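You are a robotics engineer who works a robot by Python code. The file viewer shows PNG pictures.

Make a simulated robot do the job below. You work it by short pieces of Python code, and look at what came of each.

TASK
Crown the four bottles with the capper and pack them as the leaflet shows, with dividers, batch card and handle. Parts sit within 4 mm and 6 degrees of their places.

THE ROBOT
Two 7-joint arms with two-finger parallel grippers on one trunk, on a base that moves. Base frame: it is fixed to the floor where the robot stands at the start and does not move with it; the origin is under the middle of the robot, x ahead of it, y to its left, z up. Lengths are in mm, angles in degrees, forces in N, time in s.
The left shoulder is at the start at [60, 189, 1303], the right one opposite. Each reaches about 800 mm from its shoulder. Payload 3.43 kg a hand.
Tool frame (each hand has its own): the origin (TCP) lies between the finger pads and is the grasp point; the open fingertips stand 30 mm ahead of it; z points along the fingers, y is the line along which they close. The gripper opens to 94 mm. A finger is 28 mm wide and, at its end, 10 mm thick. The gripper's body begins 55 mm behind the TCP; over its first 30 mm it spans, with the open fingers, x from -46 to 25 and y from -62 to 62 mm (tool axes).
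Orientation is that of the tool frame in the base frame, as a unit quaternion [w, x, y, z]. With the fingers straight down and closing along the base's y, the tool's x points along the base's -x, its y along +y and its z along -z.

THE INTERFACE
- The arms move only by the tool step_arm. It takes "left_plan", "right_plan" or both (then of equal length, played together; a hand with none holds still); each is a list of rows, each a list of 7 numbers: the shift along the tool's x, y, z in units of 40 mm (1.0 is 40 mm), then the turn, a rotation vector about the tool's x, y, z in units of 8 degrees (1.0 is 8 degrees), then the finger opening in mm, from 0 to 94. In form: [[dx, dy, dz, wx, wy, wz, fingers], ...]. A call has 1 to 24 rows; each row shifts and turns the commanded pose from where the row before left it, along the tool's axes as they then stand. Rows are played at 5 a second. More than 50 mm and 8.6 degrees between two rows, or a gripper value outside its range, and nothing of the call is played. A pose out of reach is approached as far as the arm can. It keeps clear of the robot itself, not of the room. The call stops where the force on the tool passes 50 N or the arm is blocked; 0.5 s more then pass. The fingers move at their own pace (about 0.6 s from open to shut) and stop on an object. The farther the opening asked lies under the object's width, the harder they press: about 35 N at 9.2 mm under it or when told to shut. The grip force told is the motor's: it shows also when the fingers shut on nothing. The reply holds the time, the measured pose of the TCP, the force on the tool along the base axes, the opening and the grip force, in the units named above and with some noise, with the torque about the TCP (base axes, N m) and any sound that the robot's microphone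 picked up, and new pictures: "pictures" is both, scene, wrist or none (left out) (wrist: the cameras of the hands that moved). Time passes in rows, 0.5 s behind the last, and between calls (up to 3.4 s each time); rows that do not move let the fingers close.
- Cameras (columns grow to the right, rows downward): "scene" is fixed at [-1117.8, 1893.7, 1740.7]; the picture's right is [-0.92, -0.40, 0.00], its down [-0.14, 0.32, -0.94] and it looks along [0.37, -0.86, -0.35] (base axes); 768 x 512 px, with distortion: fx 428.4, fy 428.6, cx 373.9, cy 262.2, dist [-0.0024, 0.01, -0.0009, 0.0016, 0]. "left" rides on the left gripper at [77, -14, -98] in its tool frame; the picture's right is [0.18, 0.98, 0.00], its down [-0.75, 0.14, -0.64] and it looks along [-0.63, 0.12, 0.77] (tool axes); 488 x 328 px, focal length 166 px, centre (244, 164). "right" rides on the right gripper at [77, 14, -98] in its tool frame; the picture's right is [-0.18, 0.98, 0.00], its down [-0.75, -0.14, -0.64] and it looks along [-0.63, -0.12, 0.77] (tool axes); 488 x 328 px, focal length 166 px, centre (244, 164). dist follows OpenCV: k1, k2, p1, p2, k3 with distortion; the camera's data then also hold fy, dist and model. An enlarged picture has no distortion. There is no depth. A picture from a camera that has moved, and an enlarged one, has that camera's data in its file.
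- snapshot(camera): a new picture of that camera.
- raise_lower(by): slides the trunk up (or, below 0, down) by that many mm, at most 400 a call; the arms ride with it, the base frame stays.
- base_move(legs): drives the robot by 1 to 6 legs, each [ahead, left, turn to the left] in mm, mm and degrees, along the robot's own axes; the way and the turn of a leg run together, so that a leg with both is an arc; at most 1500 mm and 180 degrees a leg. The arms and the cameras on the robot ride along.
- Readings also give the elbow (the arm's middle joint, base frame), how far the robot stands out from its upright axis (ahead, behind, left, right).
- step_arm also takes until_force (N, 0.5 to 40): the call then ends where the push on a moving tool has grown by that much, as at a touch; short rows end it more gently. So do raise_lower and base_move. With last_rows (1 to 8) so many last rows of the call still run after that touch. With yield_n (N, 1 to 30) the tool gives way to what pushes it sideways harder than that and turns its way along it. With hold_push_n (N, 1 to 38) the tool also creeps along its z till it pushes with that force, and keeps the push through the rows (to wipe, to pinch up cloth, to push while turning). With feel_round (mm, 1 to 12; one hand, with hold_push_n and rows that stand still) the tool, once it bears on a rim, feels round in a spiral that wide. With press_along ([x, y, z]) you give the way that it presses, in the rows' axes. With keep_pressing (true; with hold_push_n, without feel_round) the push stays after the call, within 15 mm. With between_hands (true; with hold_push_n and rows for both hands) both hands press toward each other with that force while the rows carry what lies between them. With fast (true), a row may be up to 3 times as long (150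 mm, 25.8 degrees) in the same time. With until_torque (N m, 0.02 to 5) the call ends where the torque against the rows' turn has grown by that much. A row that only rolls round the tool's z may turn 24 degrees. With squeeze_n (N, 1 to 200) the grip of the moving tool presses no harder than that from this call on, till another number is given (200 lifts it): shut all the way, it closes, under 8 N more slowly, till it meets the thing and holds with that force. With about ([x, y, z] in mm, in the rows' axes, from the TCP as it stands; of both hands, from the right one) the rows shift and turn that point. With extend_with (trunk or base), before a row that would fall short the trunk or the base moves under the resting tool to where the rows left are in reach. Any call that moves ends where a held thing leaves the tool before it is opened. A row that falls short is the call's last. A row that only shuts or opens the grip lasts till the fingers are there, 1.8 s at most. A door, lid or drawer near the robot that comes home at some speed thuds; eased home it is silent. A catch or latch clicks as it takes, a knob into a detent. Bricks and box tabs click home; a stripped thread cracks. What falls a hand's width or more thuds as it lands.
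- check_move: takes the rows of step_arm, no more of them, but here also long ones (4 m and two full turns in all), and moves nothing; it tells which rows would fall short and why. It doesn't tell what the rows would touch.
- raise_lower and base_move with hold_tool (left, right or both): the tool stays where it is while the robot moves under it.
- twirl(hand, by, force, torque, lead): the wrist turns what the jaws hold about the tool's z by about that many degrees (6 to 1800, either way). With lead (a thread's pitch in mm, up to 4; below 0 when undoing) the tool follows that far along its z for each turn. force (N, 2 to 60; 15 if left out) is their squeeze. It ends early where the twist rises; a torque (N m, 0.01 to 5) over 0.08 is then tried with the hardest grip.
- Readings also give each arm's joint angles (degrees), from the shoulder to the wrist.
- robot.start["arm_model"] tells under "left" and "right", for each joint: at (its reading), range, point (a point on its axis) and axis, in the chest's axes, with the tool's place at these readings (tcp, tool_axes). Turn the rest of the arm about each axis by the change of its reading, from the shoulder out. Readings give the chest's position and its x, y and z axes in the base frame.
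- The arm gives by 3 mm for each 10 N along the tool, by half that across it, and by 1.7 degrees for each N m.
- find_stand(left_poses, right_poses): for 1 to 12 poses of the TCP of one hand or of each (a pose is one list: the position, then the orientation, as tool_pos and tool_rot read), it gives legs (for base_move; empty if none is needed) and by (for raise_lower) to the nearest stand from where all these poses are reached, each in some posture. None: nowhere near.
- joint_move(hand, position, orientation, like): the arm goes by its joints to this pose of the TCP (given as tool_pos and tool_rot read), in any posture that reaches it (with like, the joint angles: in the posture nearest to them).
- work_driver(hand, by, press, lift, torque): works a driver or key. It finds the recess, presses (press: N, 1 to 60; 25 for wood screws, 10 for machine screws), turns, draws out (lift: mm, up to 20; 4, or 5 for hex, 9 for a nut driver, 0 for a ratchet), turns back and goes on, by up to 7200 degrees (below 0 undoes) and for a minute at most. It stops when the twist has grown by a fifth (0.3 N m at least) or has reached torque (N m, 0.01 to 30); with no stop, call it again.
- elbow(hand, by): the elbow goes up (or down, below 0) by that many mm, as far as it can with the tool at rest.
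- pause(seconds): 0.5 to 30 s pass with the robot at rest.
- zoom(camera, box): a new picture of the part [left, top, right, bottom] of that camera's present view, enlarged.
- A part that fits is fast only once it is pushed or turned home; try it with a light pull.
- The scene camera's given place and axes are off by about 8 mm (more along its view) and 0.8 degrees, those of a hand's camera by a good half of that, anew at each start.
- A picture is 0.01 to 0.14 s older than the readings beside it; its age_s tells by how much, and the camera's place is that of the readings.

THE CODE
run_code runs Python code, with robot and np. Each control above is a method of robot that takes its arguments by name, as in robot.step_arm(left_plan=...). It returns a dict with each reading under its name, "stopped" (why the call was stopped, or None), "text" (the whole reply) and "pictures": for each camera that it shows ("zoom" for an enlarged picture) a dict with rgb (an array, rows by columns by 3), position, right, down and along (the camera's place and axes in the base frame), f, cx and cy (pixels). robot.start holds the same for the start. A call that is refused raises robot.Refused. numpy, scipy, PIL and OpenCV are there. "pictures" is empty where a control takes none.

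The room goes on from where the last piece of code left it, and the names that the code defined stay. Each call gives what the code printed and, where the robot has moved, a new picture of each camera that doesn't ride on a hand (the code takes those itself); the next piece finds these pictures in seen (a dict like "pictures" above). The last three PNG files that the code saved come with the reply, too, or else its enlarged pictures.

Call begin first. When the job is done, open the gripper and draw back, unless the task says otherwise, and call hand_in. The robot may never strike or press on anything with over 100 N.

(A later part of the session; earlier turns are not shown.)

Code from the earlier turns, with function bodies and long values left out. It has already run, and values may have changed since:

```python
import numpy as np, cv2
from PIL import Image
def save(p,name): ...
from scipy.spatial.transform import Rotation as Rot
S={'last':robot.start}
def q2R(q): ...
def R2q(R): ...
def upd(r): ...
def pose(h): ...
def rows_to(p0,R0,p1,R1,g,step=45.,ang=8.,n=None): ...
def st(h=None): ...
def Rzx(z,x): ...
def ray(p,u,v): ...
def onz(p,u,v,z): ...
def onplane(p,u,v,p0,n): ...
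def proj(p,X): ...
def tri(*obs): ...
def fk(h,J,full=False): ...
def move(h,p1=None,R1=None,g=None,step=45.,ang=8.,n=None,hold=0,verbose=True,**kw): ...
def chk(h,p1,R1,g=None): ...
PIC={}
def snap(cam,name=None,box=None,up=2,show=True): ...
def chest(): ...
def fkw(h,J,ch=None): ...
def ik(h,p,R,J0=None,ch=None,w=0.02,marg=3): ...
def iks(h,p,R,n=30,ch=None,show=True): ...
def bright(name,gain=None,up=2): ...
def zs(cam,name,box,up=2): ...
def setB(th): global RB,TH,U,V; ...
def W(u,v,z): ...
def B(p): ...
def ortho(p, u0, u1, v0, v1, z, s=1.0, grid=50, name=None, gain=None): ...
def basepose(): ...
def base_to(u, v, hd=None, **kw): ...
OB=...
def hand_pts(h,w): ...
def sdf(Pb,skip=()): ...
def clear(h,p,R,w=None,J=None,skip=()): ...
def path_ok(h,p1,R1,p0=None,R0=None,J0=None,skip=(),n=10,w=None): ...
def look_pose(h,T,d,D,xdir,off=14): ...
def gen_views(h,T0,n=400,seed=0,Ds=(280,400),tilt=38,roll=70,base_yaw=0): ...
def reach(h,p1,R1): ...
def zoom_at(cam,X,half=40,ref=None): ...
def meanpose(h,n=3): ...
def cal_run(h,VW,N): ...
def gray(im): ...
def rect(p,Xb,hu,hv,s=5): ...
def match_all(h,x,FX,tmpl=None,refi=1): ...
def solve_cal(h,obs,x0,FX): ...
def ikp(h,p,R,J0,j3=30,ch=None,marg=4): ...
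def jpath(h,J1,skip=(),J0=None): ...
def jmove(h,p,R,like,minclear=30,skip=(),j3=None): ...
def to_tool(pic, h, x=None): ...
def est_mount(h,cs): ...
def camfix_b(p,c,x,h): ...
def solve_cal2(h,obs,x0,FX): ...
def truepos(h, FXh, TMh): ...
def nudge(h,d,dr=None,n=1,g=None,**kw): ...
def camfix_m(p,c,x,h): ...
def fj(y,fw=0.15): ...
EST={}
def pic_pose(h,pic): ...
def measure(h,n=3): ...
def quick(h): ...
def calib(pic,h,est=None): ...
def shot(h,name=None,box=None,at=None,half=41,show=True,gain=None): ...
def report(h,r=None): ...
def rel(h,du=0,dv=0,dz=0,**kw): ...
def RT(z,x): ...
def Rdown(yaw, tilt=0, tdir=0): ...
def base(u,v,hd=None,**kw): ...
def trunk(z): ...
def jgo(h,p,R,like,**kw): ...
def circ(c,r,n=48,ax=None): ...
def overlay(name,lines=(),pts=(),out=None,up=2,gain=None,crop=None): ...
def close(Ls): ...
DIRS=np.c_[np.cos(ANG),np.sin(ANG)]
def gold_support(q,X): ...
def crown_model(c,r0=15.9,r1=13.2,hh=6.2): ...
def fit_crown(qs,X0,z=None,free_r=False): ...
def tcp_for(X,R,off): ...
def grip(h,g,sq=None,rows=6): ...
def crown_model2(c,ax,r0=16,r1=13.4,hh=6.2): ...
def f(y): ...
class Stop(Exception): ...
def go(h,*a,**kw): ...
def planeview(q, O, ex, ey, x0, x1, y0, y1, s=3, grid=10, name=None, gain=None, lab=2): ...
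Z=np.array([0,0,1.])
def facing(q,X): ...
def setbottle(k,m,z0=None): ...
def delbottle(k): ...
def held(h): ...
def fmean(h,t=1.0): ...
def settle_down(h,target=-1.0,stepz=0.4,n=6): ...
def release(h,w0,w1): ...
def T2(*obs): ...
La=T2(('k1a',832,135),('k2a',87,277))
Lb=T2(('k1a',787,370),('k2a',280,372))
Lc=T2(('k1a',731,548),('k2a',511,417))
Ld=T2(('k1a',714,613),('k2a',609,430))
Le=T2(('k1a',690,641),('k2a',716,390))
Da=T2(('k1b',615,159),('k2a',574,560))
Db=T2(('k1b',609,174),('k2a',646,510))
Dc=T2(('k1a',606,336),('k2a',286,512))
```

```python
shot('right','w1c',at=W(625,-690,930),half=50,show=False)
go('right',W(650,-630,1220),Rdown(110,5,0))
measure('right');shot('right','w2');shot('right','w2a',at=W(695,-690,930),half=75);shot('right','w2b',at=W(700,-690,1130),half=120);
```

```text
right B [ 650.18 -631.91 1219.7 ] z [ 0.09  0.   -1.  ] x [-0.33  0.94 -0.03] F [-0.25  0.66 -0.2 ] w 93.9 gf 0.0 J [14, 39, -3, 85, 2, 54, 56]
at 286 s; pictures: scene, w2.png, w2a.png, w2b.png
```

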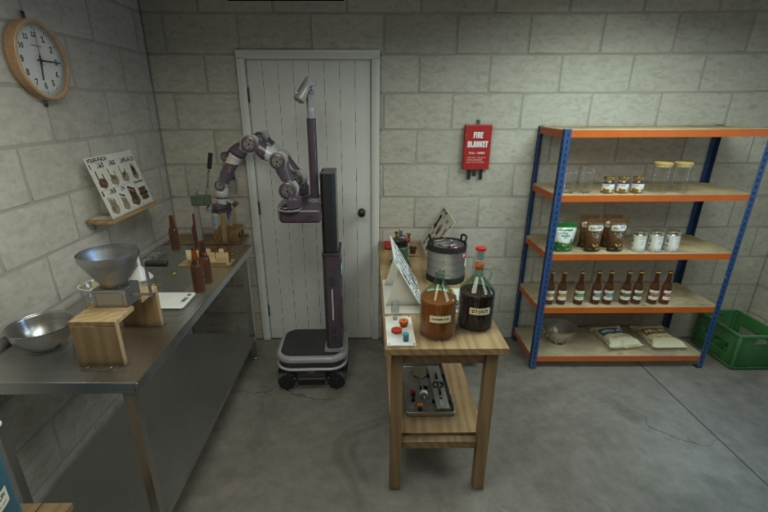

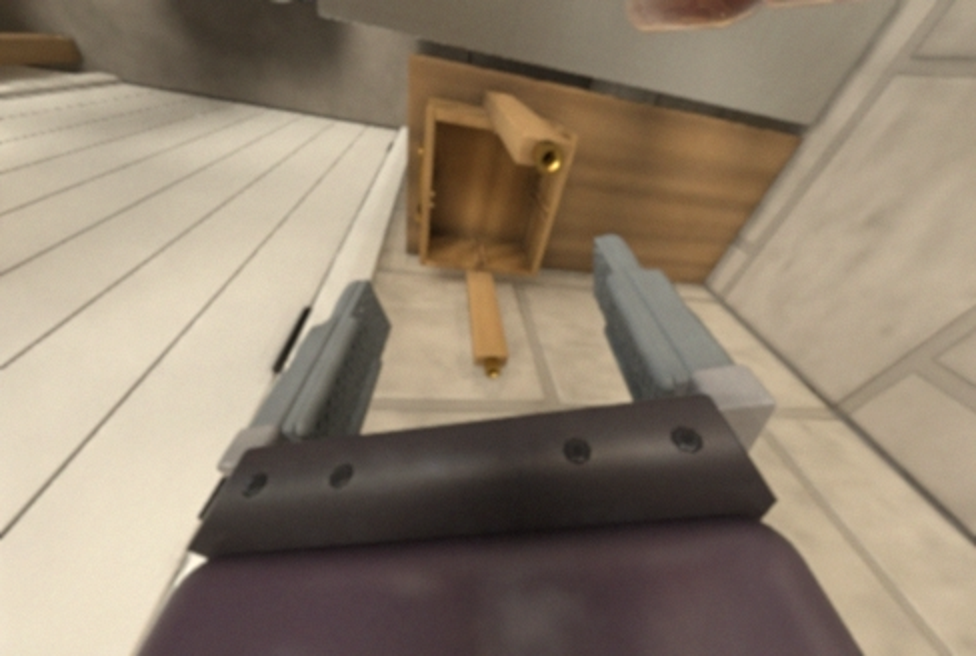

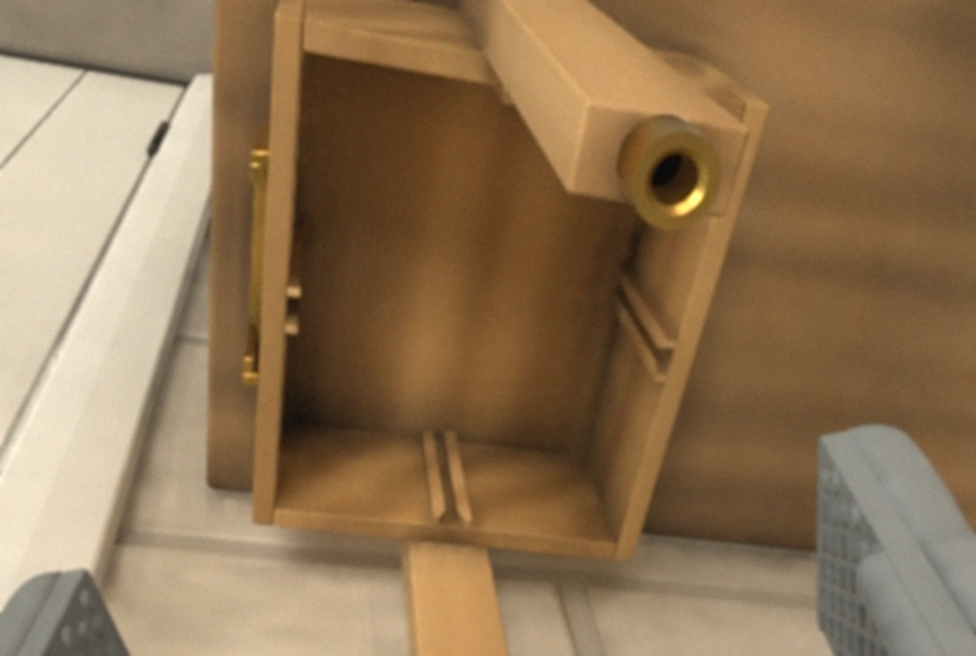

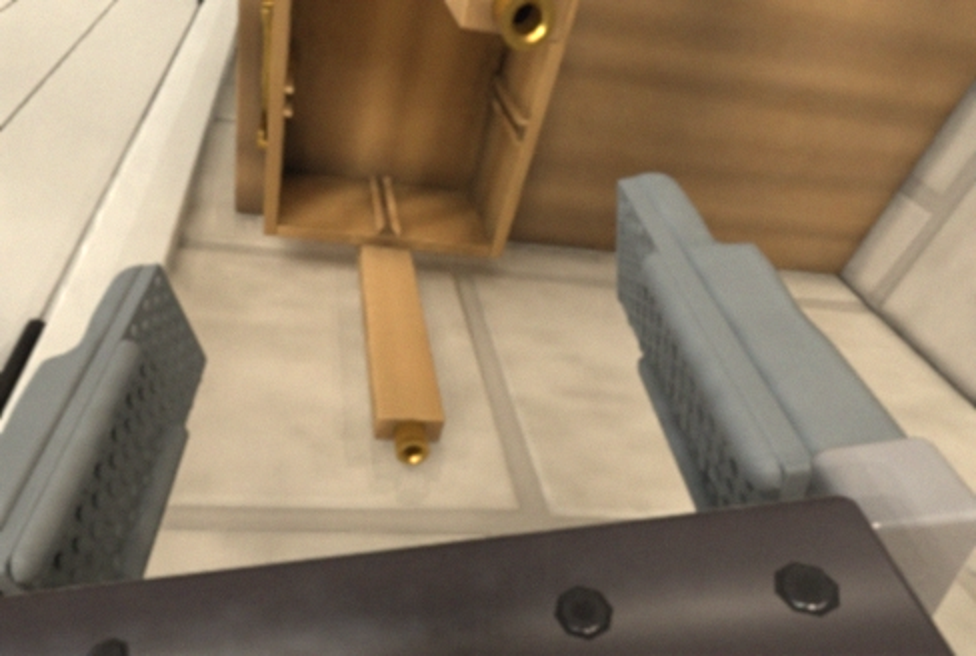

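```python
print('rim outer corners: back-right, back-left, front-left')
T2(('w1a',213,456),('w2a',632,559));T2(('w1a',710,603),('w2a',770,104));T2(('w1a',839,203),('w2a',276,10))
print('sockets left,right');T2(('w1b',798,333),('w2a',676,181));T2(('w1b',221,186),('w2b',412,452))
print('floor back-right');T2(('w1a',310,322),('w2a',584,455))
print('table corners');T2(('w1',316,37),('w2',407,252));T2(('w1',514,121),('w2',410,55))
print('wall joint');T2(('w1b',157,305),('w2b',532,515))
print('pocket top left');T2(('w1a',690,80),('w2a',258,156))
print('bottle D mouth');T2(('w1b',950,505),('k1',150,470)) if 0 else None
im1=planeview('w1a',W(0,0,952),-V,U,580,810,600,790,3,10)
im2=planeview('w2a',W(0,0,952),-V,U,580,810,600,790,3,10)
Image.fromarray(np.hstack([im1,im2])).save('o1.png')
```

```text
rim outer corners: back-right, back-left, front-left
    [ 763.6 -767.4  947.2] [0.1, 0.1]
    [ 766.4 -604.1  944.6] [0.8, 0.8]
    [ 616.6 -602.2  945.9] [0.4, 0.4]
sockets left,right
    [ 692.6 -595.8 1107.2] [0.4, 0.4]
    [ 688.4 -774.6 1110.6] [0.1, 0.1]
floor back-right
    [ 754.9 -759.5  875.3] [0.5, 0.5]
table corners
    [ 591.  -798.6  854.2] [1.1, 1.1]
    [ 594.  -570.1  850.9] [0.3, 0.3]
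wall joint
    [ 751.5 -805.8 1118.8] [1.5, 1.5]
pocket top left
    [ 611.7 -647.2  919.6] [1.1, 1.1]
bottle D mouth
at 286 s; pictures: o1.png
```

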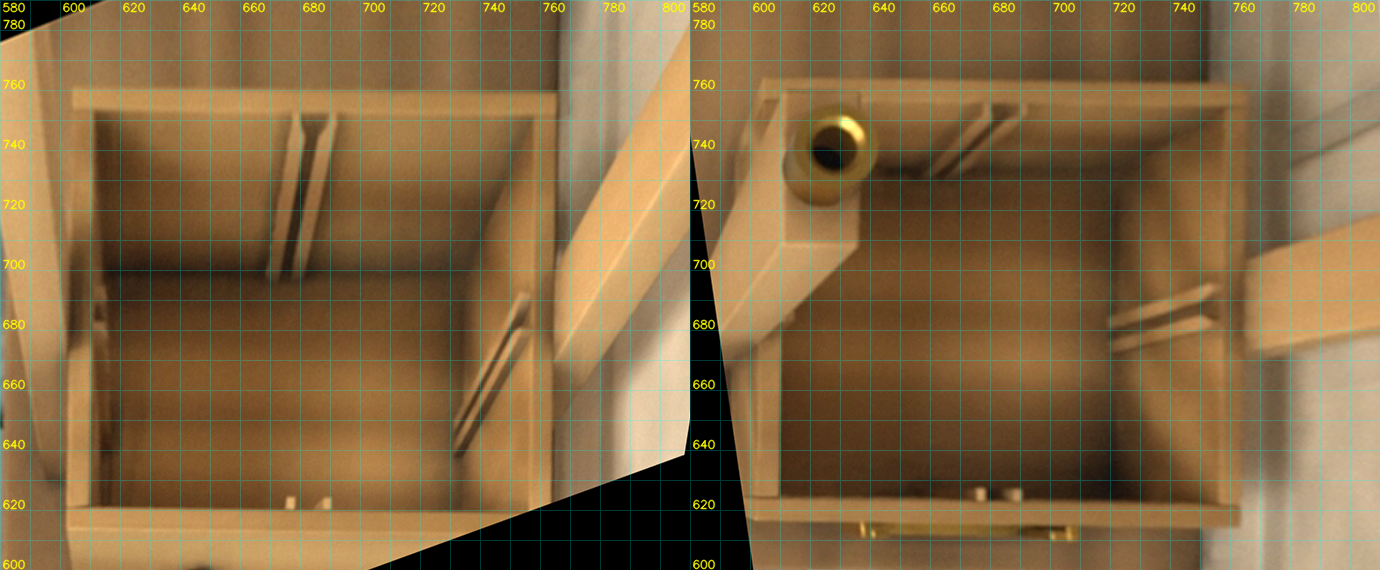

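```python
OB['wallR']=(-2000,1200,-1000,-800,0,2500);OB['side']=(590,1150,-800,-570,0,860)
OB['carrier']=(606,766,-768,-602,860,947);OB['post1']=(679,706,-604,-587,860,1110);OB['post2']=(675,702,-783,-766,860,1110)
go('right',W(520,-560,1230),Rdown(150,10,0))
go('left',W(520,-60,1180),Rdown(180,0,0),g=10,fine=1)
p,R=EST['left'];sc=seen['scene'];c=proj(sc,p+[0,0,90]);print(c)
zb=robot.zoom(camera='scene',box=[int(c[0]-48),int(c[1]-34),int(c[0]+48),int(c[1]+30)])['pictures']['zoom']
planeview(zb,p,R[:,0],-R[:,2],-130,130,-60,270,3,10,'o1');
go('left',W(520,-60,1180),Rdown(90,0,0),g=10,fine=1)
p,R=EST['left']
zb=robot.zoom(camera='scene',box=[int(c[0]-48),int(c[1]-34),int(c[0]+48),int(c[1]+30)])['pictures']['zoom']
planeview(zb,p,-U,-R[:,2],-130,130,-60,270,3,10,'o2');
```

```text
right B [ 521.72 -560.01 1231.13] z [ 0.17 -0.01 -0.99] x [-0.85  0.5  -0.15] F [ 0.53 -1.01 -0.9 ] w 93.9 gf 0.1 J [6, 10, 5, 121, 1, 34, 23]
left B [ 520.  -60. 1180.] z [ 0.  0. -1.] x [-1.  0.  0.] F [ 0.97  0.44 -0.1 ] w 10.6 gf 0.0 J [13, 12, 24, 102, 0, 42, -14]
[223.86 197.45]
left B [ 520.  -60. 1180.] z [ 0.  0. -1.] x [0. 1. 0.] F [-0.13 -0.05  0.4 ] w 10.6 gf 0.0 J [14, 12, 25, 102, 0, 41, -104]
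at 294 s; pictures: scene, o1.png, o2.png
```

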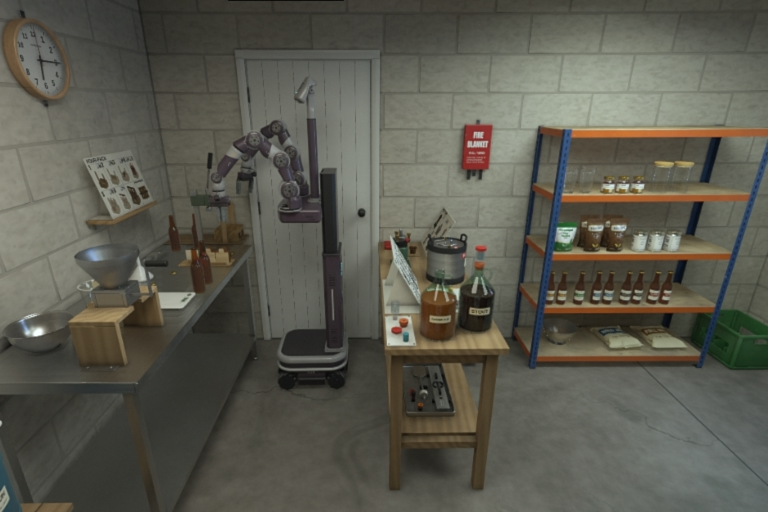

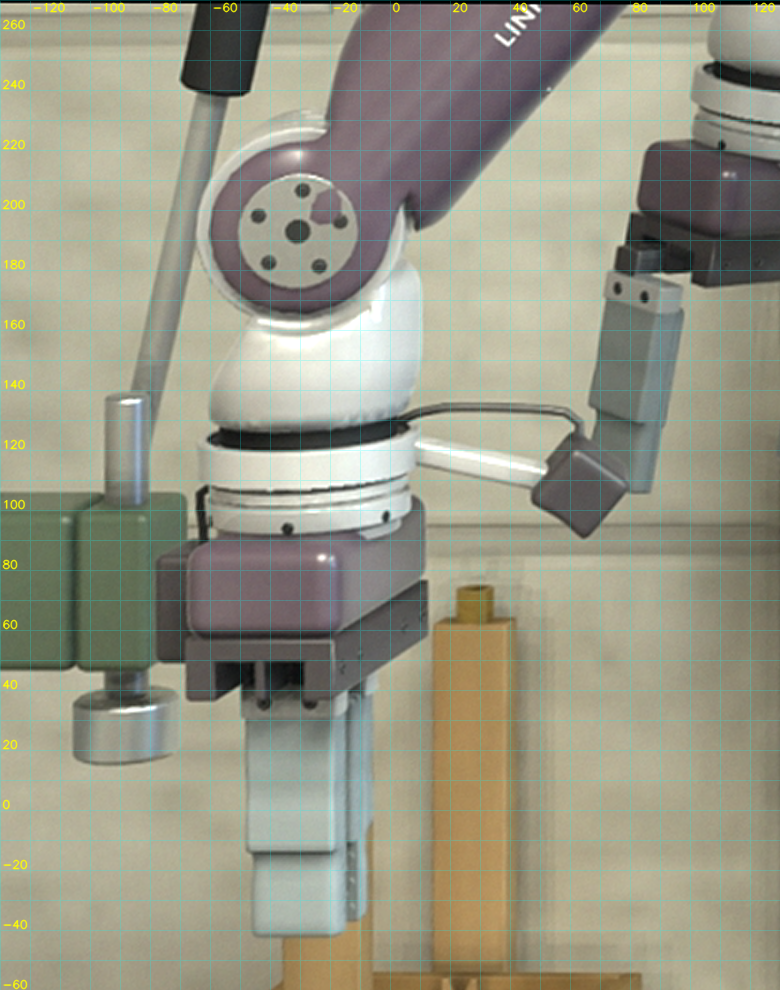

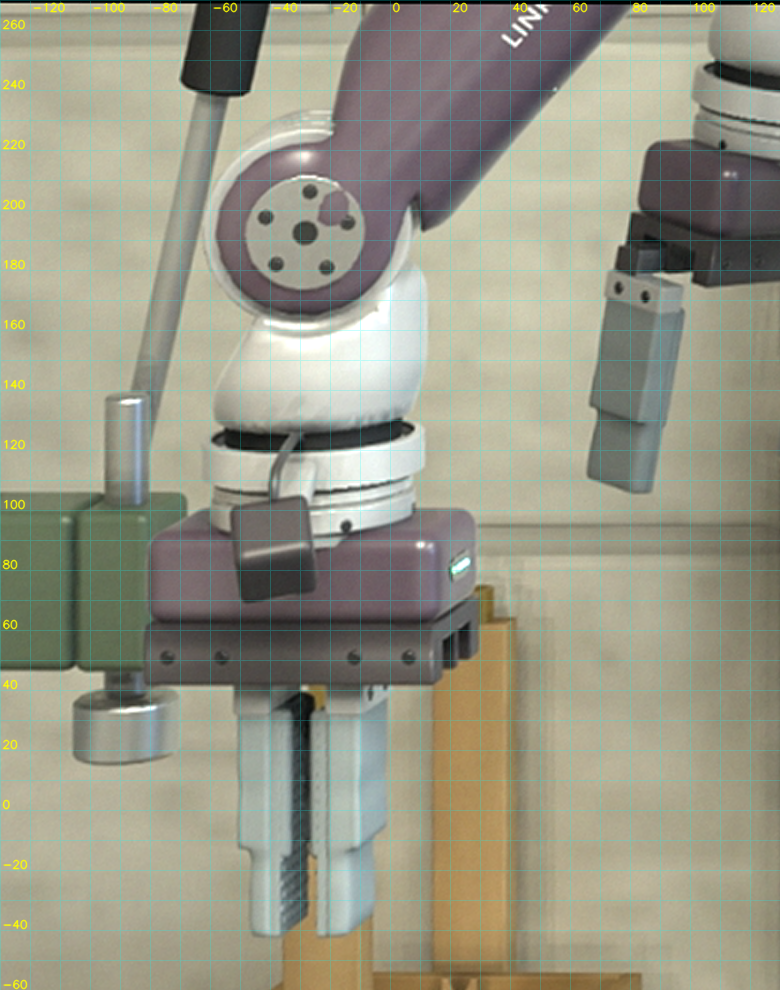

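```python
def hand_pts(h,w):
    s=-1 if h=='left' else 1; P=[]
    for sy in (-1,1):
        for z,t in ((25,5),(15,5),(5,5),(-8,8),(-25,8),(-45,8)):
            for x in (-14+t,0,14-t): P.append((x,sy*(w/2+t),z,t))
    ym=max(50,w/2+15)
    for y in np.linspace(-ym+10,ym-10,5):
        for x in (-15,0,15):
            for z in (-65,-95): P.append((x,y,z,11))
    for y in (-20,0,20):
        for z in (-68,-88): P.append((-36,y,z,11))
    P+= [(0,0,-125,38),(0,0,-160,38),(0,0,-205,48),(86,15*s,-112,18),(55,10*s,-125,12)]
    return np.array(P,float)
go('right',W(470,-600,1220),Rdown(170,8,0))
go('left',W(470,-20,1200),Rdown(170,5,0),g=94)
r=base(235,-300);print(r['stands out'])
go('right',W(660,-685,1175),Rdown(180,0,0))
measure('right',4);shot('right','w3');shot('right','w3a',at=W(690,-685,946),half=75)
for nm,X in (('B',W(757,-686,946)),('L',W(691,-612,946)),('R',W(689,-758,946)),('F',W(617,-684,935))): shot('right','w3'+nm,at=X,show=False)
```

```text
right B [ 468.71 -599.85 1220.68] z [ 0.14  0.01 -0.99] x [-0.98  0.17 -0.14] F [0.12 0.5  0.3 ] w 93.9 gf 0.0 J [16, 4, 8, 128, 5, 32, -10]
left B [ 467.51  -22.4  1198.81] z [ 0.09  0.   -1.  ] x [-0.98  0.17 -0.09] F [-0.22 -0.23  0.2 ] w 93.9 gf 0.1 J [24, 1, 26, 113, 4, 35, -37]
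base [ 234.38 -298.35    0.  ] 25.0 None
[402.0, 257.0, 376.0, 329.0]
right B [ 660.74 -685.91 1174.54] z [-0.  0. -1.] x [-1.  0.  0.] F [ 0.06 -0.36  0.2 ] w 93.9 gf 0.0 J [29, 30, 5, 100, 0, 44, -28]
at 303 s; pictures: scene, w3.png, w3a.png
```

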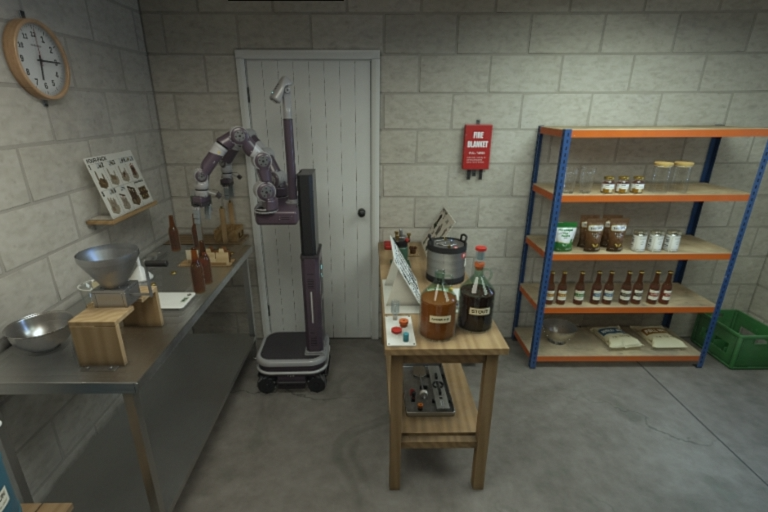

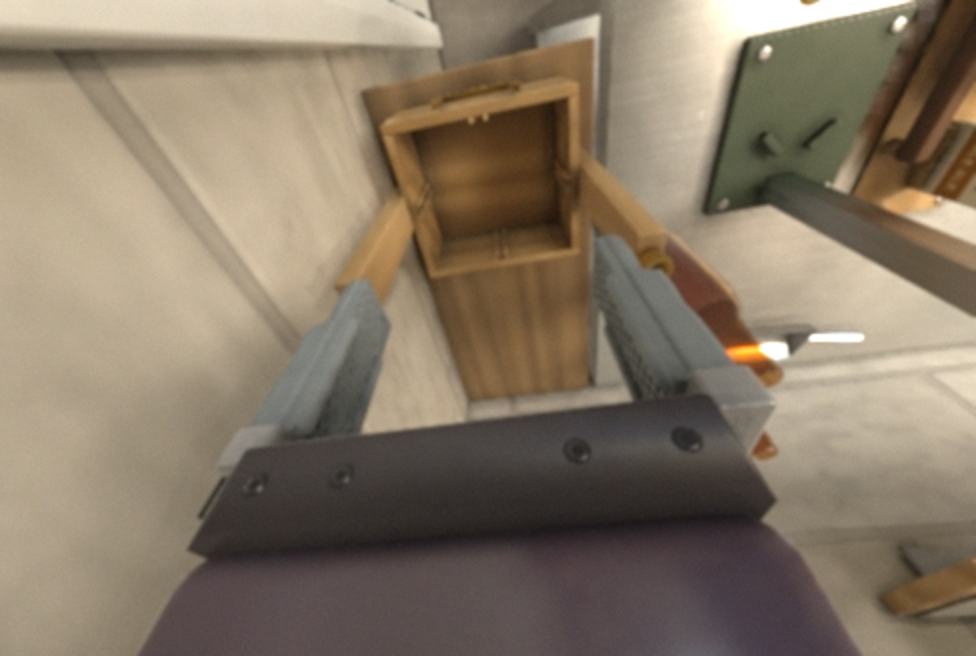

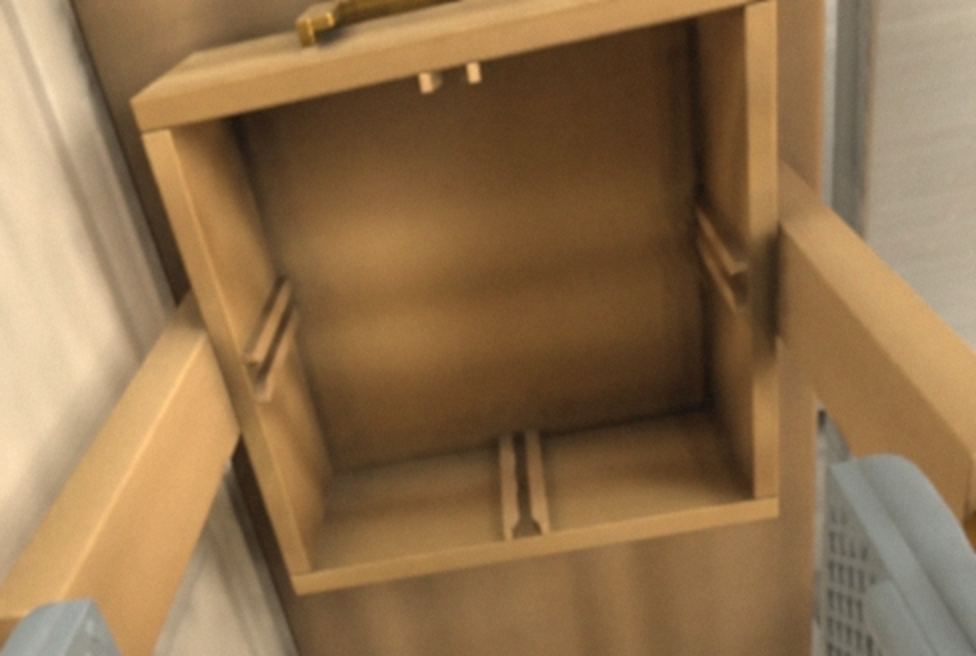

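```python
go('right',W(690,-690,1170),Rdown(90,0,0))
measure('right',4);shot('right','w4',show=False);shot('right','w4a',at=W(690,-695,946),half=80)
for nm,X in (('B',W(757,-686,946)),('L',W(691,-612,946)),('R',W(689,-758,946)),('F',W(617,-684,935))): shot('right','w4'+nm,at=X,show=False)
def mosaic(ims,ncol,name):
    h=max(i.shape[0] for i in ims);w=max(i.shape[1] for i in ims)
    ims=[np.pad(i,((0,h-i.shape[0]+4),(0,w-i.shape[1]+4),(0,0))) for i in ims]
    while len(ims)%ncol: ims.append(np.zeros_like(ims[0]))
    Image.fromarray(np.vstack([np.hstack(ims[i:i+ncol]) for i in range(0,len(ims),ncol)])).save(name+'.png')
def top(q,u,v,z,hu=15,hv=15,s=10,grid=5,lab=2,**kw): return planeview(q,W(0,0,z),-V,U,-v-hv,-v+hv,u-hu,u+hu,s,grid,lab=lab,**kw)
ims=[]
for k in ('w3','w4'):
    for nm,(u,v) in (('B',(757,-686)),('F',(620,-684)),('L',(691,-612)),('R',(689,-758))): ims.append(top(k+nm,u,v,946))
mosaic(ims,4,'o1')
```

```text
right B [ 689.07 -689.81 1168.35] z [-0.   -0.01 -1.  ] x [ 0.    1.   -0.01] F [ 0.69 -0.42 -0.1 ] w 93.9 gf 0.0 J [27, 34, 5, 93, 0, 47, 64]
at 307 s; pictures: scene, w4a.png, o1.png
```

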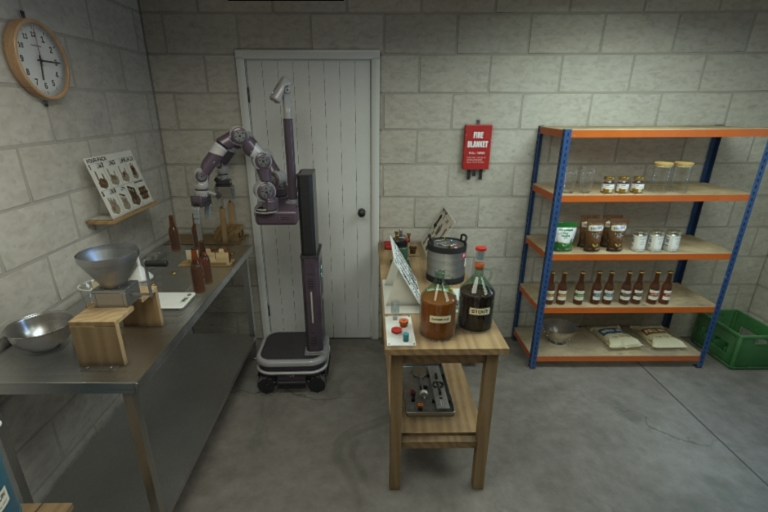

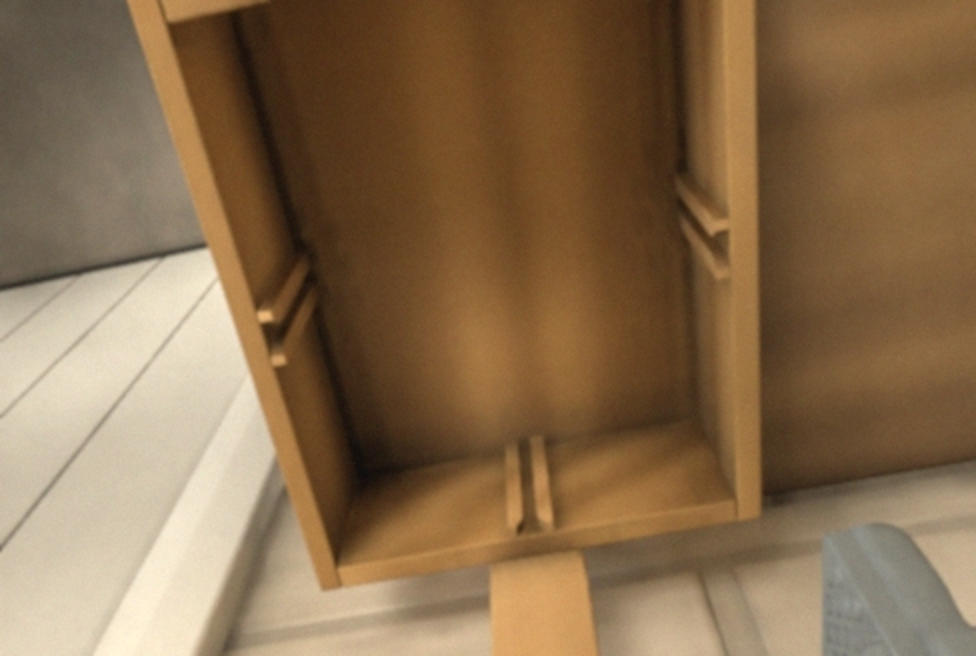

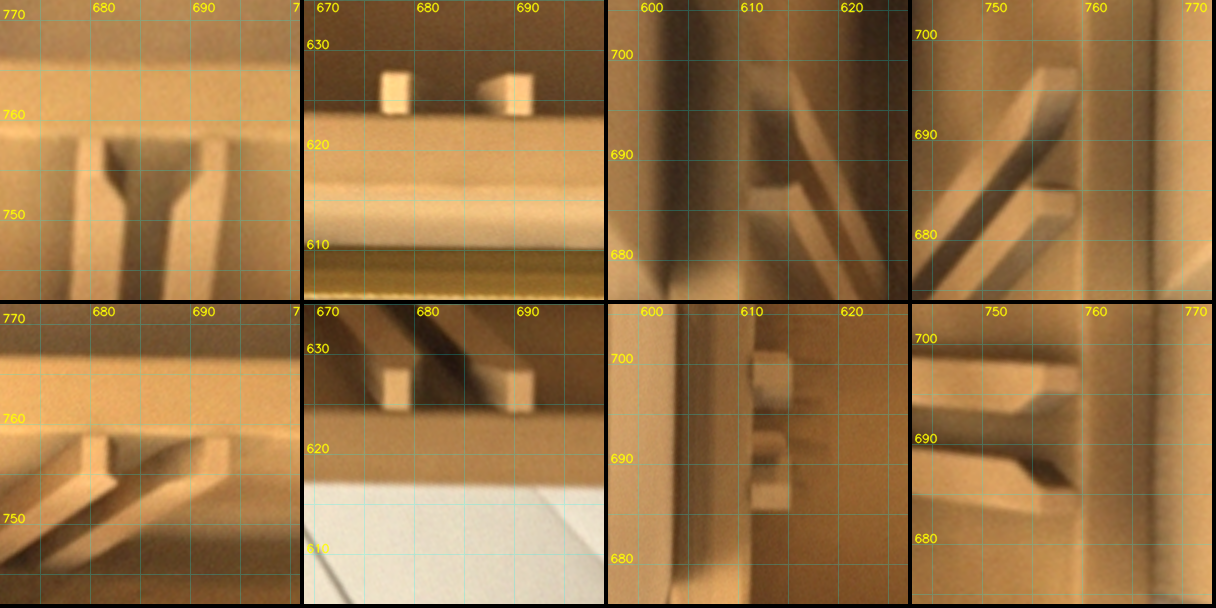

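```python
CAR=dict(c=W(691.4,-685.0,946),yaw=-0.97)
go('left',W(530,140,1210),Rdown(190,5,0))
go('right',W(540,-600,1180),Rdown(150,0,0))
go('right',W(520,-330,1130),Rdown(180,0,0))
go('right',W(610,-172,1040),Rdown(180,0,0),g=70)
measure('right',4);shot('right','d1',show=False);shot('right','d1a',at=W(616,-170,945),half=75)
shot('right','d1r',at=W(653,-158,955),show=False);shot('right','d1f',at=W(575,-158,950),show=False)
mosaic([top('d1a',616,-180,961,85,45,6,5),top('d1a',616,-180,939.5,85,45,6,5)],2,'o1')
```

```text
left B [ 531.33  141.64 1207.38] z [ 0.09 -0.01 -1.  ] x [-0.98 -0.17 -0.09] F [-0.53  1.01  0.6 ] w 93.9 gf 0.0 J [49, 5, 24, 107, 7, 41, -44]
right B [ 539.4  -598.27 1183.39] z [-0.    0.01 -1.  ] x [-0.87  0.5   0.  ] F [-0.65  0.74  0.3 ] w 93.9 gf 0.1 J [25, 4, 14, 130, 1, 32, 5]
right B [ 515.47 -334.37 1126.92] z [ 0.   -0.01 -1.  ] x [-1.  0. -0.] F [0.  0.  0.2] w 93.9 gf 0.1 J [-35, 11, 21, 128, -1, 20, 36]
right B [ 610.4  -169.96 1040.23] z [-0.01  0.   -1.  ] x [-1.   -0.01  0.01] F [-0.36  0.17  0.  ] w 69.8 gf 0.0 J [-45, 47, 14, 86, 1, 33, 44]
at 317 s; pictures: scene, d1a.png, o1.png
```

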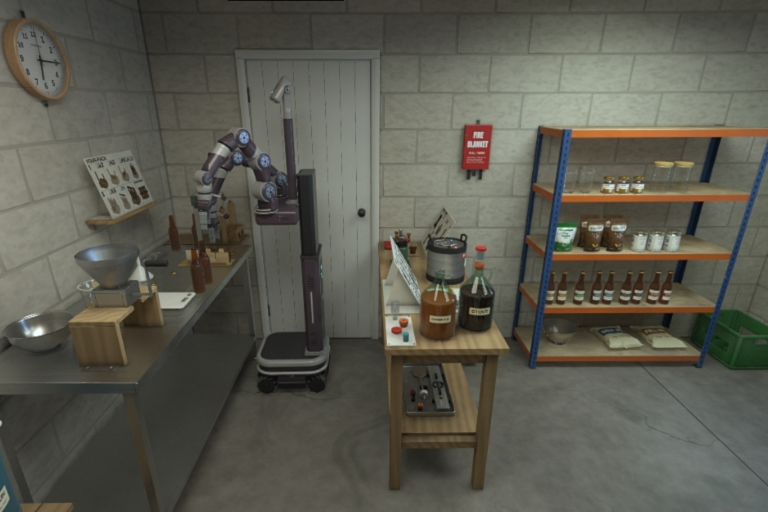

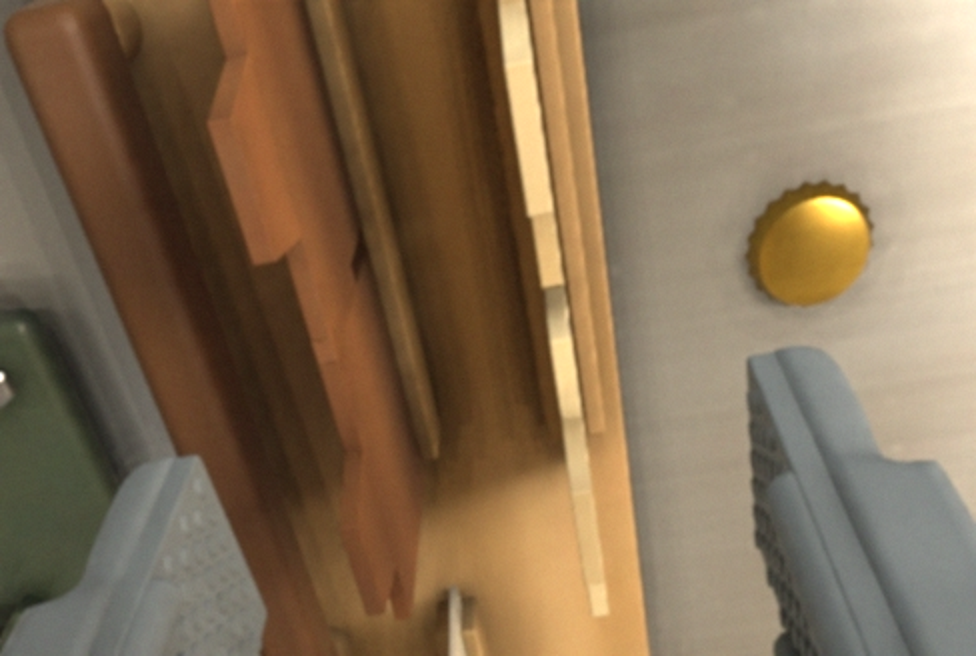

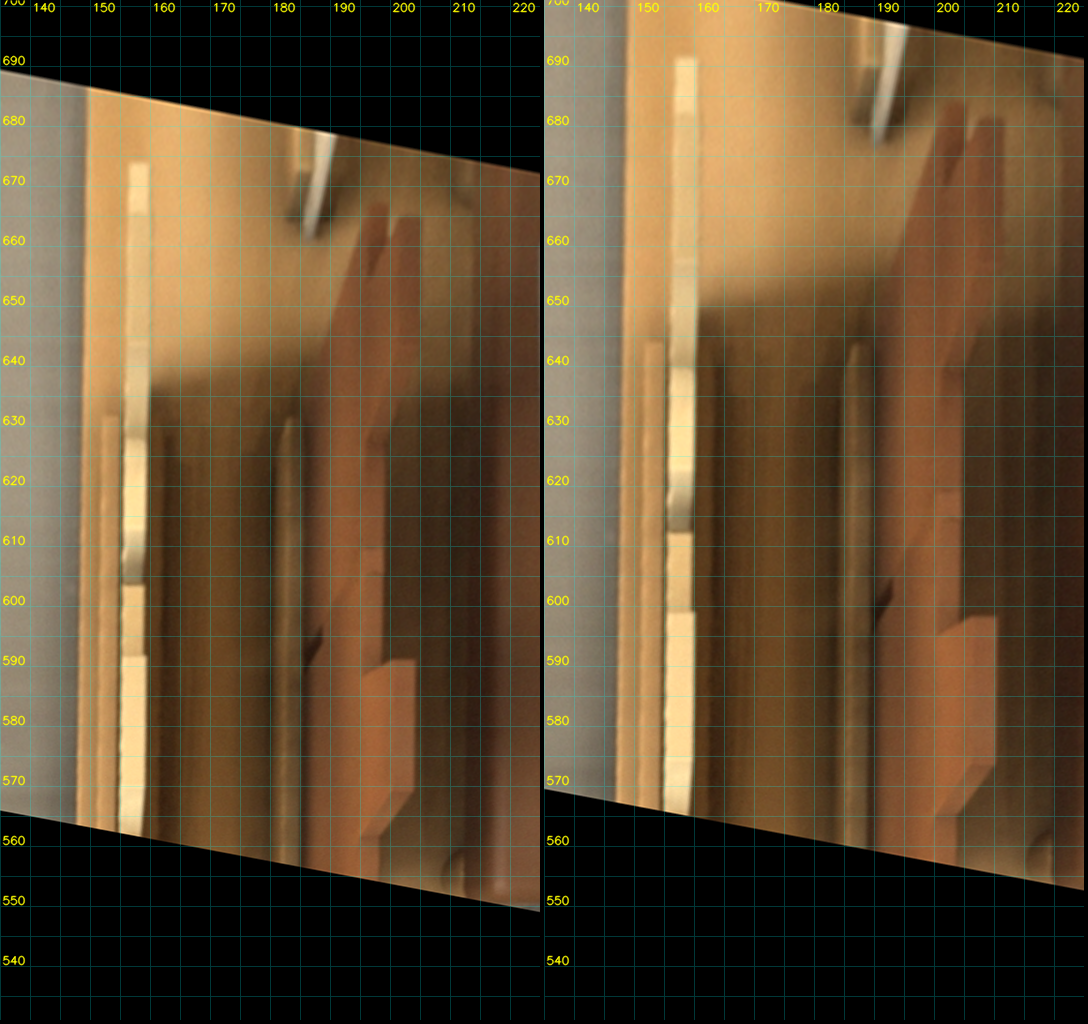

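```python
TIP=np.array([0.8,0,29.2])
Rd=Rdown(180-0.65)
tipL=W(646.6,-157.85,937.5)
go('right',tcp_for(tipL+[0,0,40],Rd,TIP),Rd,g=22,fine=3,skip=('rack',))
go('right',tcp_for(tipL,Rd,TIP),Rd,step=12,until_force=4,skip=('rack',),check=False)
go('right',tcp_for(tipL,Rd,TIP),Rd,fine=3)
shot('right','d2',box=[195,95,305,170])
grip('right',10,30,3);grip('right',0,30,6)
p,R=measure('right',3);print(B(p));G1=(p.copy(),R.copy())
shot('right','d3',box=[195,95,305,170])
for i in range(3):
    rel('right',dz=10,n=3);
```

```text
right B [ 647.4  -157.86 1006.7 ] z [ 0.  0. -1.] x [-1.    0.01  0.  ] F [-0.67 -0.02  0.1 ] w 22.3 gf 0.1 J [-43, 58, 12, 74, 0, 36, 44]
right B [ 648.63 -154.37  969.71] z [ 0. -0. -1.] x [-1.    0.01 -0.  ] F [ 0.23 -0.22  0.2 ] w 22.3 gf 0.1 J [-43, 64, 12, 70, 0, 34, 44]
right B [ 647.4  -157.86  966.7 ] z [ 0.  0. -1.] x [-1.    0.01  0.  ] F [0.  0.  0.2] w 22.3 gf 0.2 J [-43, 63, 13, 71, 1, 33, 43]
right w 9.6 gf 0.1 F [ 0.23  0.02 -0.13] None
right w 3.2 gf 33.2 F [-0.33 -0.54  2.11] None
[ 647.17 -157.63  966.9 ]
right B [ 647.17 -157.63  976.9 ] z [-0.  0. -1.] x [-1.    0.01  0.  ] F [-0.63  0.07 -0.7 ] w 3.2 gf 33.2 J [-43, 62, 12, 72, 0, 34, 43]
right B [ 647.17 -157.63  986.9 ] z [-0.  0. -1.] x [-1.    0.01  0.  ] F [-0.2  -0.68 -1.  ] w 3.1 gf 32.9 J [-43, 61, 12, 72, 0, 35, 44]
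right B [ 647.17 -157.63  996.9 ] z [-0.  0. -1.] x [-1.    0.01  0.  ] F [-0.75 -0.43 -0.3 ] w 3.1 gf 33.0 J [-43, 59, 12, 73, 0, 35, 43]
at 330 s; pictures: scene, d2.png, d3.png
```

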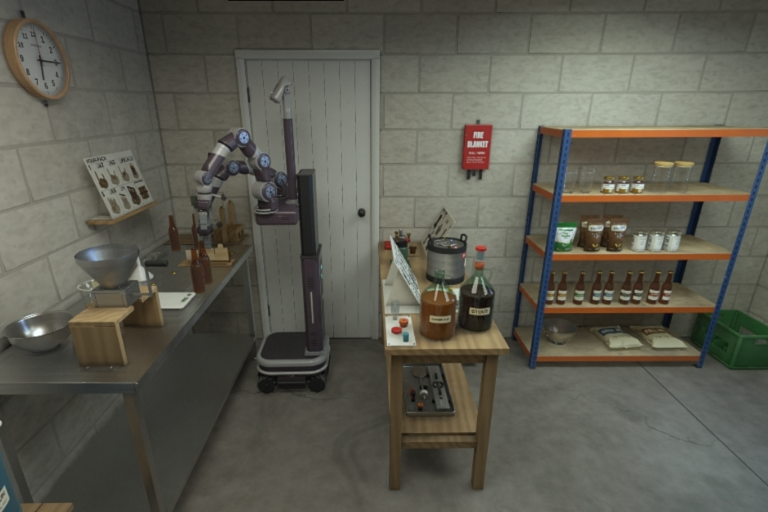

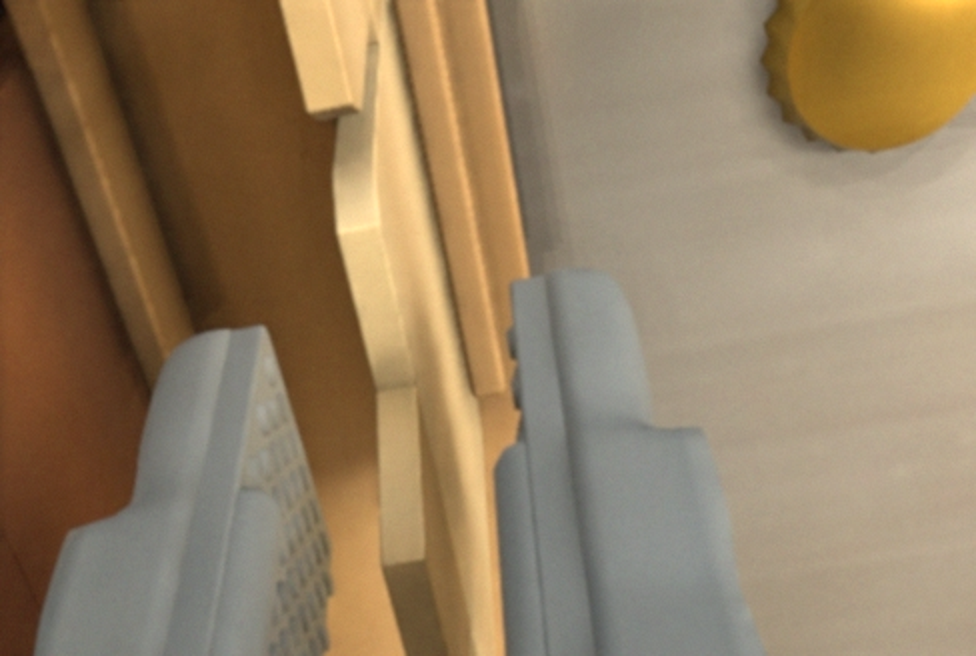

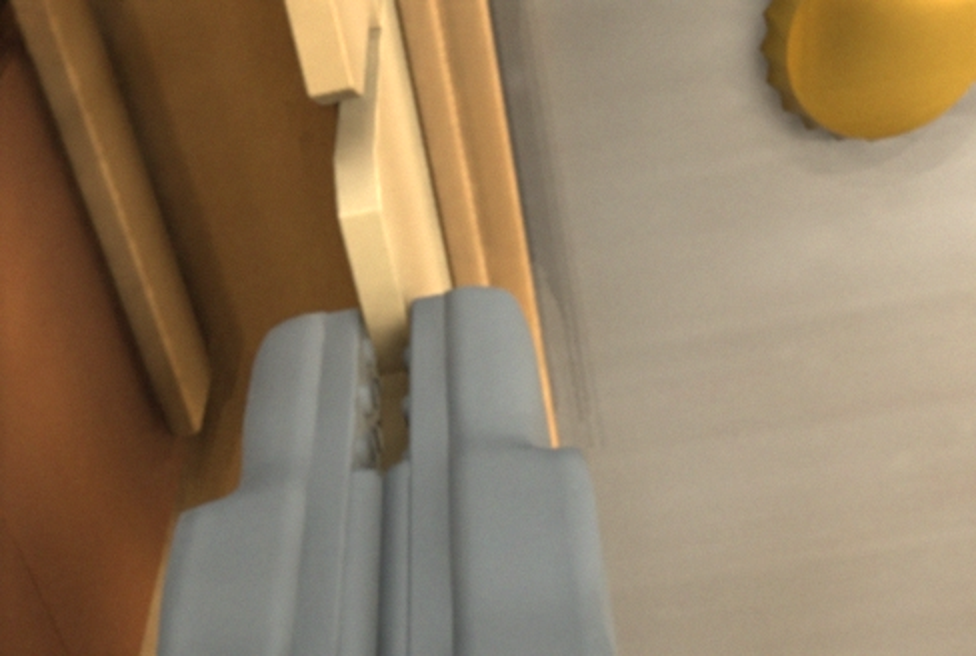

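```python
p0=EST['right'][0].copy();p,R=measure('right',4);print('dev',B(p-p0))
rel('right',dz=90,skip=('rack',))
p0,R0=measure('right',4)
for k in range(2):
    for dz,kw in ((-40,dict(until_force=4)),(40,{})):
        pp,RR=EST['right']
        r=upd(robot.step_arm(right_plan=rows_to(pp,RR,pp+[0,0,dz],RR,0,n=4),**kw));a=B(pose('right')[0]-pp);ch=r['chest position']
        p,R=measure('right',4);print(dz,'first reading',a,'mean',B(p-pp),'rot',np.degrees(Rot.from_matrix(R@RR.T).as_rotvec()),ch,S['last']['chest position'])
```

```text
dev [ 1.06  1.04 -0.99]
right B [ 648.46 -156.21 1084.38] z [-0.01 -0.   -1.  ] x [-1.    0.01  0.01] F [ 0.41  1.13 -0.3 ] w 3.1 gf 33.1 J [-43, 48, 10, 78, 0, 44, 44]
-40 first reading [  0.07  -0.53 -37.76] mean [ -0.13  -1.32 -37.9 ] rot [ 0.08 -0.02  0.01] [337.5, -171.7, 1301.9] [337.5, -171.8, 1301.9]
40 first reading [-0.29 -0.52 39.45] mean [ 0.4  -0.78 38.83] rot [-0.06  0.07 -0.06] [337.4, -172.0, 1301.9] [337.5, -171.8, 1301.9]
-40 first reading [ -0.23   0.06 -39.58] mean [ -1.26  -0.64 -39.67] rot [-0.04  0.05  0.03] [337.6, -171.7, 1301.9] [337.5, -171.8, 1301.9]
40 first reading [ 1.62  0.32 40.29] mean [ 1.43  0.92 39.86] rot [ 0.05 -0.05  0.02] [337.4, -172.0, 1301.9] [337.5, -171.9, 1301.9]
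at 344 s; pictures: scene
```

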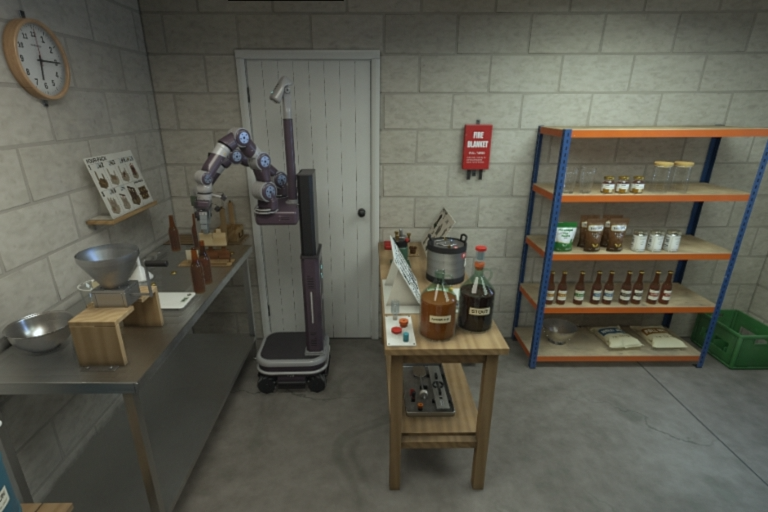

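```python
Xc=W(650,-98,863)
def crown_px():
    z=robot.zoom(camera='right',box=BOX)['pictures']['zoom'];q=calib(z,'right',(p0,R0));s_=gold_support(q,Xc)
    c=np.linalg.lstsq(np.c_[DIRS,np.ones(24)],s_,rcond=None)[0][:2];return B(onz(q,c[0],c[1],863))[:2],z
p0,R0=EST['right'];c=proj(calib(dict(f=166.,cx=244.,cy=164.),'right'),Xc);BOX=[int(c[0]-41),int(c[1]-27),int(c[0]+41),int(c[1]+28)]
c0,_=crown_px()
for d in [(0,0,0)]*4+[(0.3,0,0),(-0.3,0,0)]*2+[(2,0,0),(-2,0,0),(0,2,0),(0,-2,0),(0,0,-40),(0,0,40),(0,0,0),(0,0,-40),(0,0,40),(0,0,0),(0,0,0)]:
    r=upd(robot.step_arm(right_plan=rows_to(p0,R0,p0+W(*d),R0,0,step=10)))
    if d[2]<0: continue
    c,z=crown_px();print(d,'seen',c0-c,'read',B(pose('right')[0]-p0),'pic',B(pic_pose('right',z)[0]-p0),r['right_joint angles'][:4])
```

```text
(0, 0, 0) seen [0.02 0.06] read [ 0.54 -0.55  0.33] pic [-0.51  0.54 -0.42] [-42.5, 47.6, 10.9, 78.2]
(0, 0, 0) seen [0.01 0.06] read [ 0.5  -0.64  0.33] pic [-0.51  0.54 -0.42] [-42.5, 47.6, 10.9, 78.2]
(0, 0, 0) seen [0.02 0.05] read [ 0.5  -0.64  0.33] pic [-0.51  0.54 -0.43] [-42.5, 47.6, 10.9, 78.2]
(0, 0, 0) seen [0. 0.] read [ 0.4  -0.6   0.33] pic [-0.51  0.54 -0.43] [-42.5, 47.6, 10.9, 78.2]
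(0.3, 0, 0) seen [-0.01  0.05] read [ 0.5  -0.64  0.33] pic [-0.52  0.54 -0.43] [-42.5, 47.6, 10.9, 78.2]
(-0.3, 0, 0) seen [-0.01  0.04] read [ 0.4  -0.6   0.33] pic [-0.52  0.54 -0.43] [-42.5, 47.6, 10.9, 78.2]
(0.3, 0, 0) seen [ 0.   -0.02] read [ 0.45 -0.51  1.53] pic [-1.26 -0.39  0.09] [-42.5, 47.5, 10.8, 78.2]
(-0.3, 0, 0) seen [-0.31  1.18] read [-0.41 -0.22  0.83] pic [ 0.05 -0.73  0.08] [-42.6, 47.5, 10.8, 78.1]
(2, 0, 0) seen [1.41 1.42] read [2.66 0.24 1.73] pic [ 2.   -1.16 -0.03] [-42.4, 47.8, 10.6, 77.7]
(-2, 0, 0) seen [1.29 1.35] read [0.57 0.97 2.63] pic [ 0.52 -0.62  1.07] [-42.5, 47.6, 10.7, 77.9]
(0, 2, 0) seen [1.21 2.68] read [-0.39  2.95  2.13] pic [0.18 0.74 2.37] [-42.7, 48.0, 10.5, 77.5]
(0, -2, 0) seen [0.37 2.5 ] read [-0.91  1.32  0.53] pic [-0.41 -0.18  0.94] [-42.6, 47.6, 10.7, 78.0]
(0, 0, 40) seen [0.4  1.82] read [-1.56  0.63  1.53] pic [-0.52 -0.18  0.94] [-42.6, 47.5, 11.1, 77.7]
(0, 0, 0) seen [0.84 1.92] read [-0.98  0.7   1.53] pic [ 0.14 -0.14  0.93] [-42.6, 47.5, 11.0, 77.6]
(0, 0, 40) seen [0.24 0.61] read [-0.66 -0.77  0.33] pic [-1.36 -1.83 -1.21] [-42.5, 47.2, 11.5, 77.7]
(0, 0, 0) seen [0.3  0.43] read [-0.36 -0.58  0.13] pic [-0.96 -1.62 -1.44] [-42.5, 47.2, 11.5, 77.7]
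(0, 0, 0) seen [0.34 0.48] read [-0.62 -0.68  0.23] pic [-1.2  -1.71 -1.23] [-42.5, 47.2, 11.5, 77.7]
at 355 s; pictures: scene, 871_zoom.png, 873_zoom.png, 875_zoom.png
```

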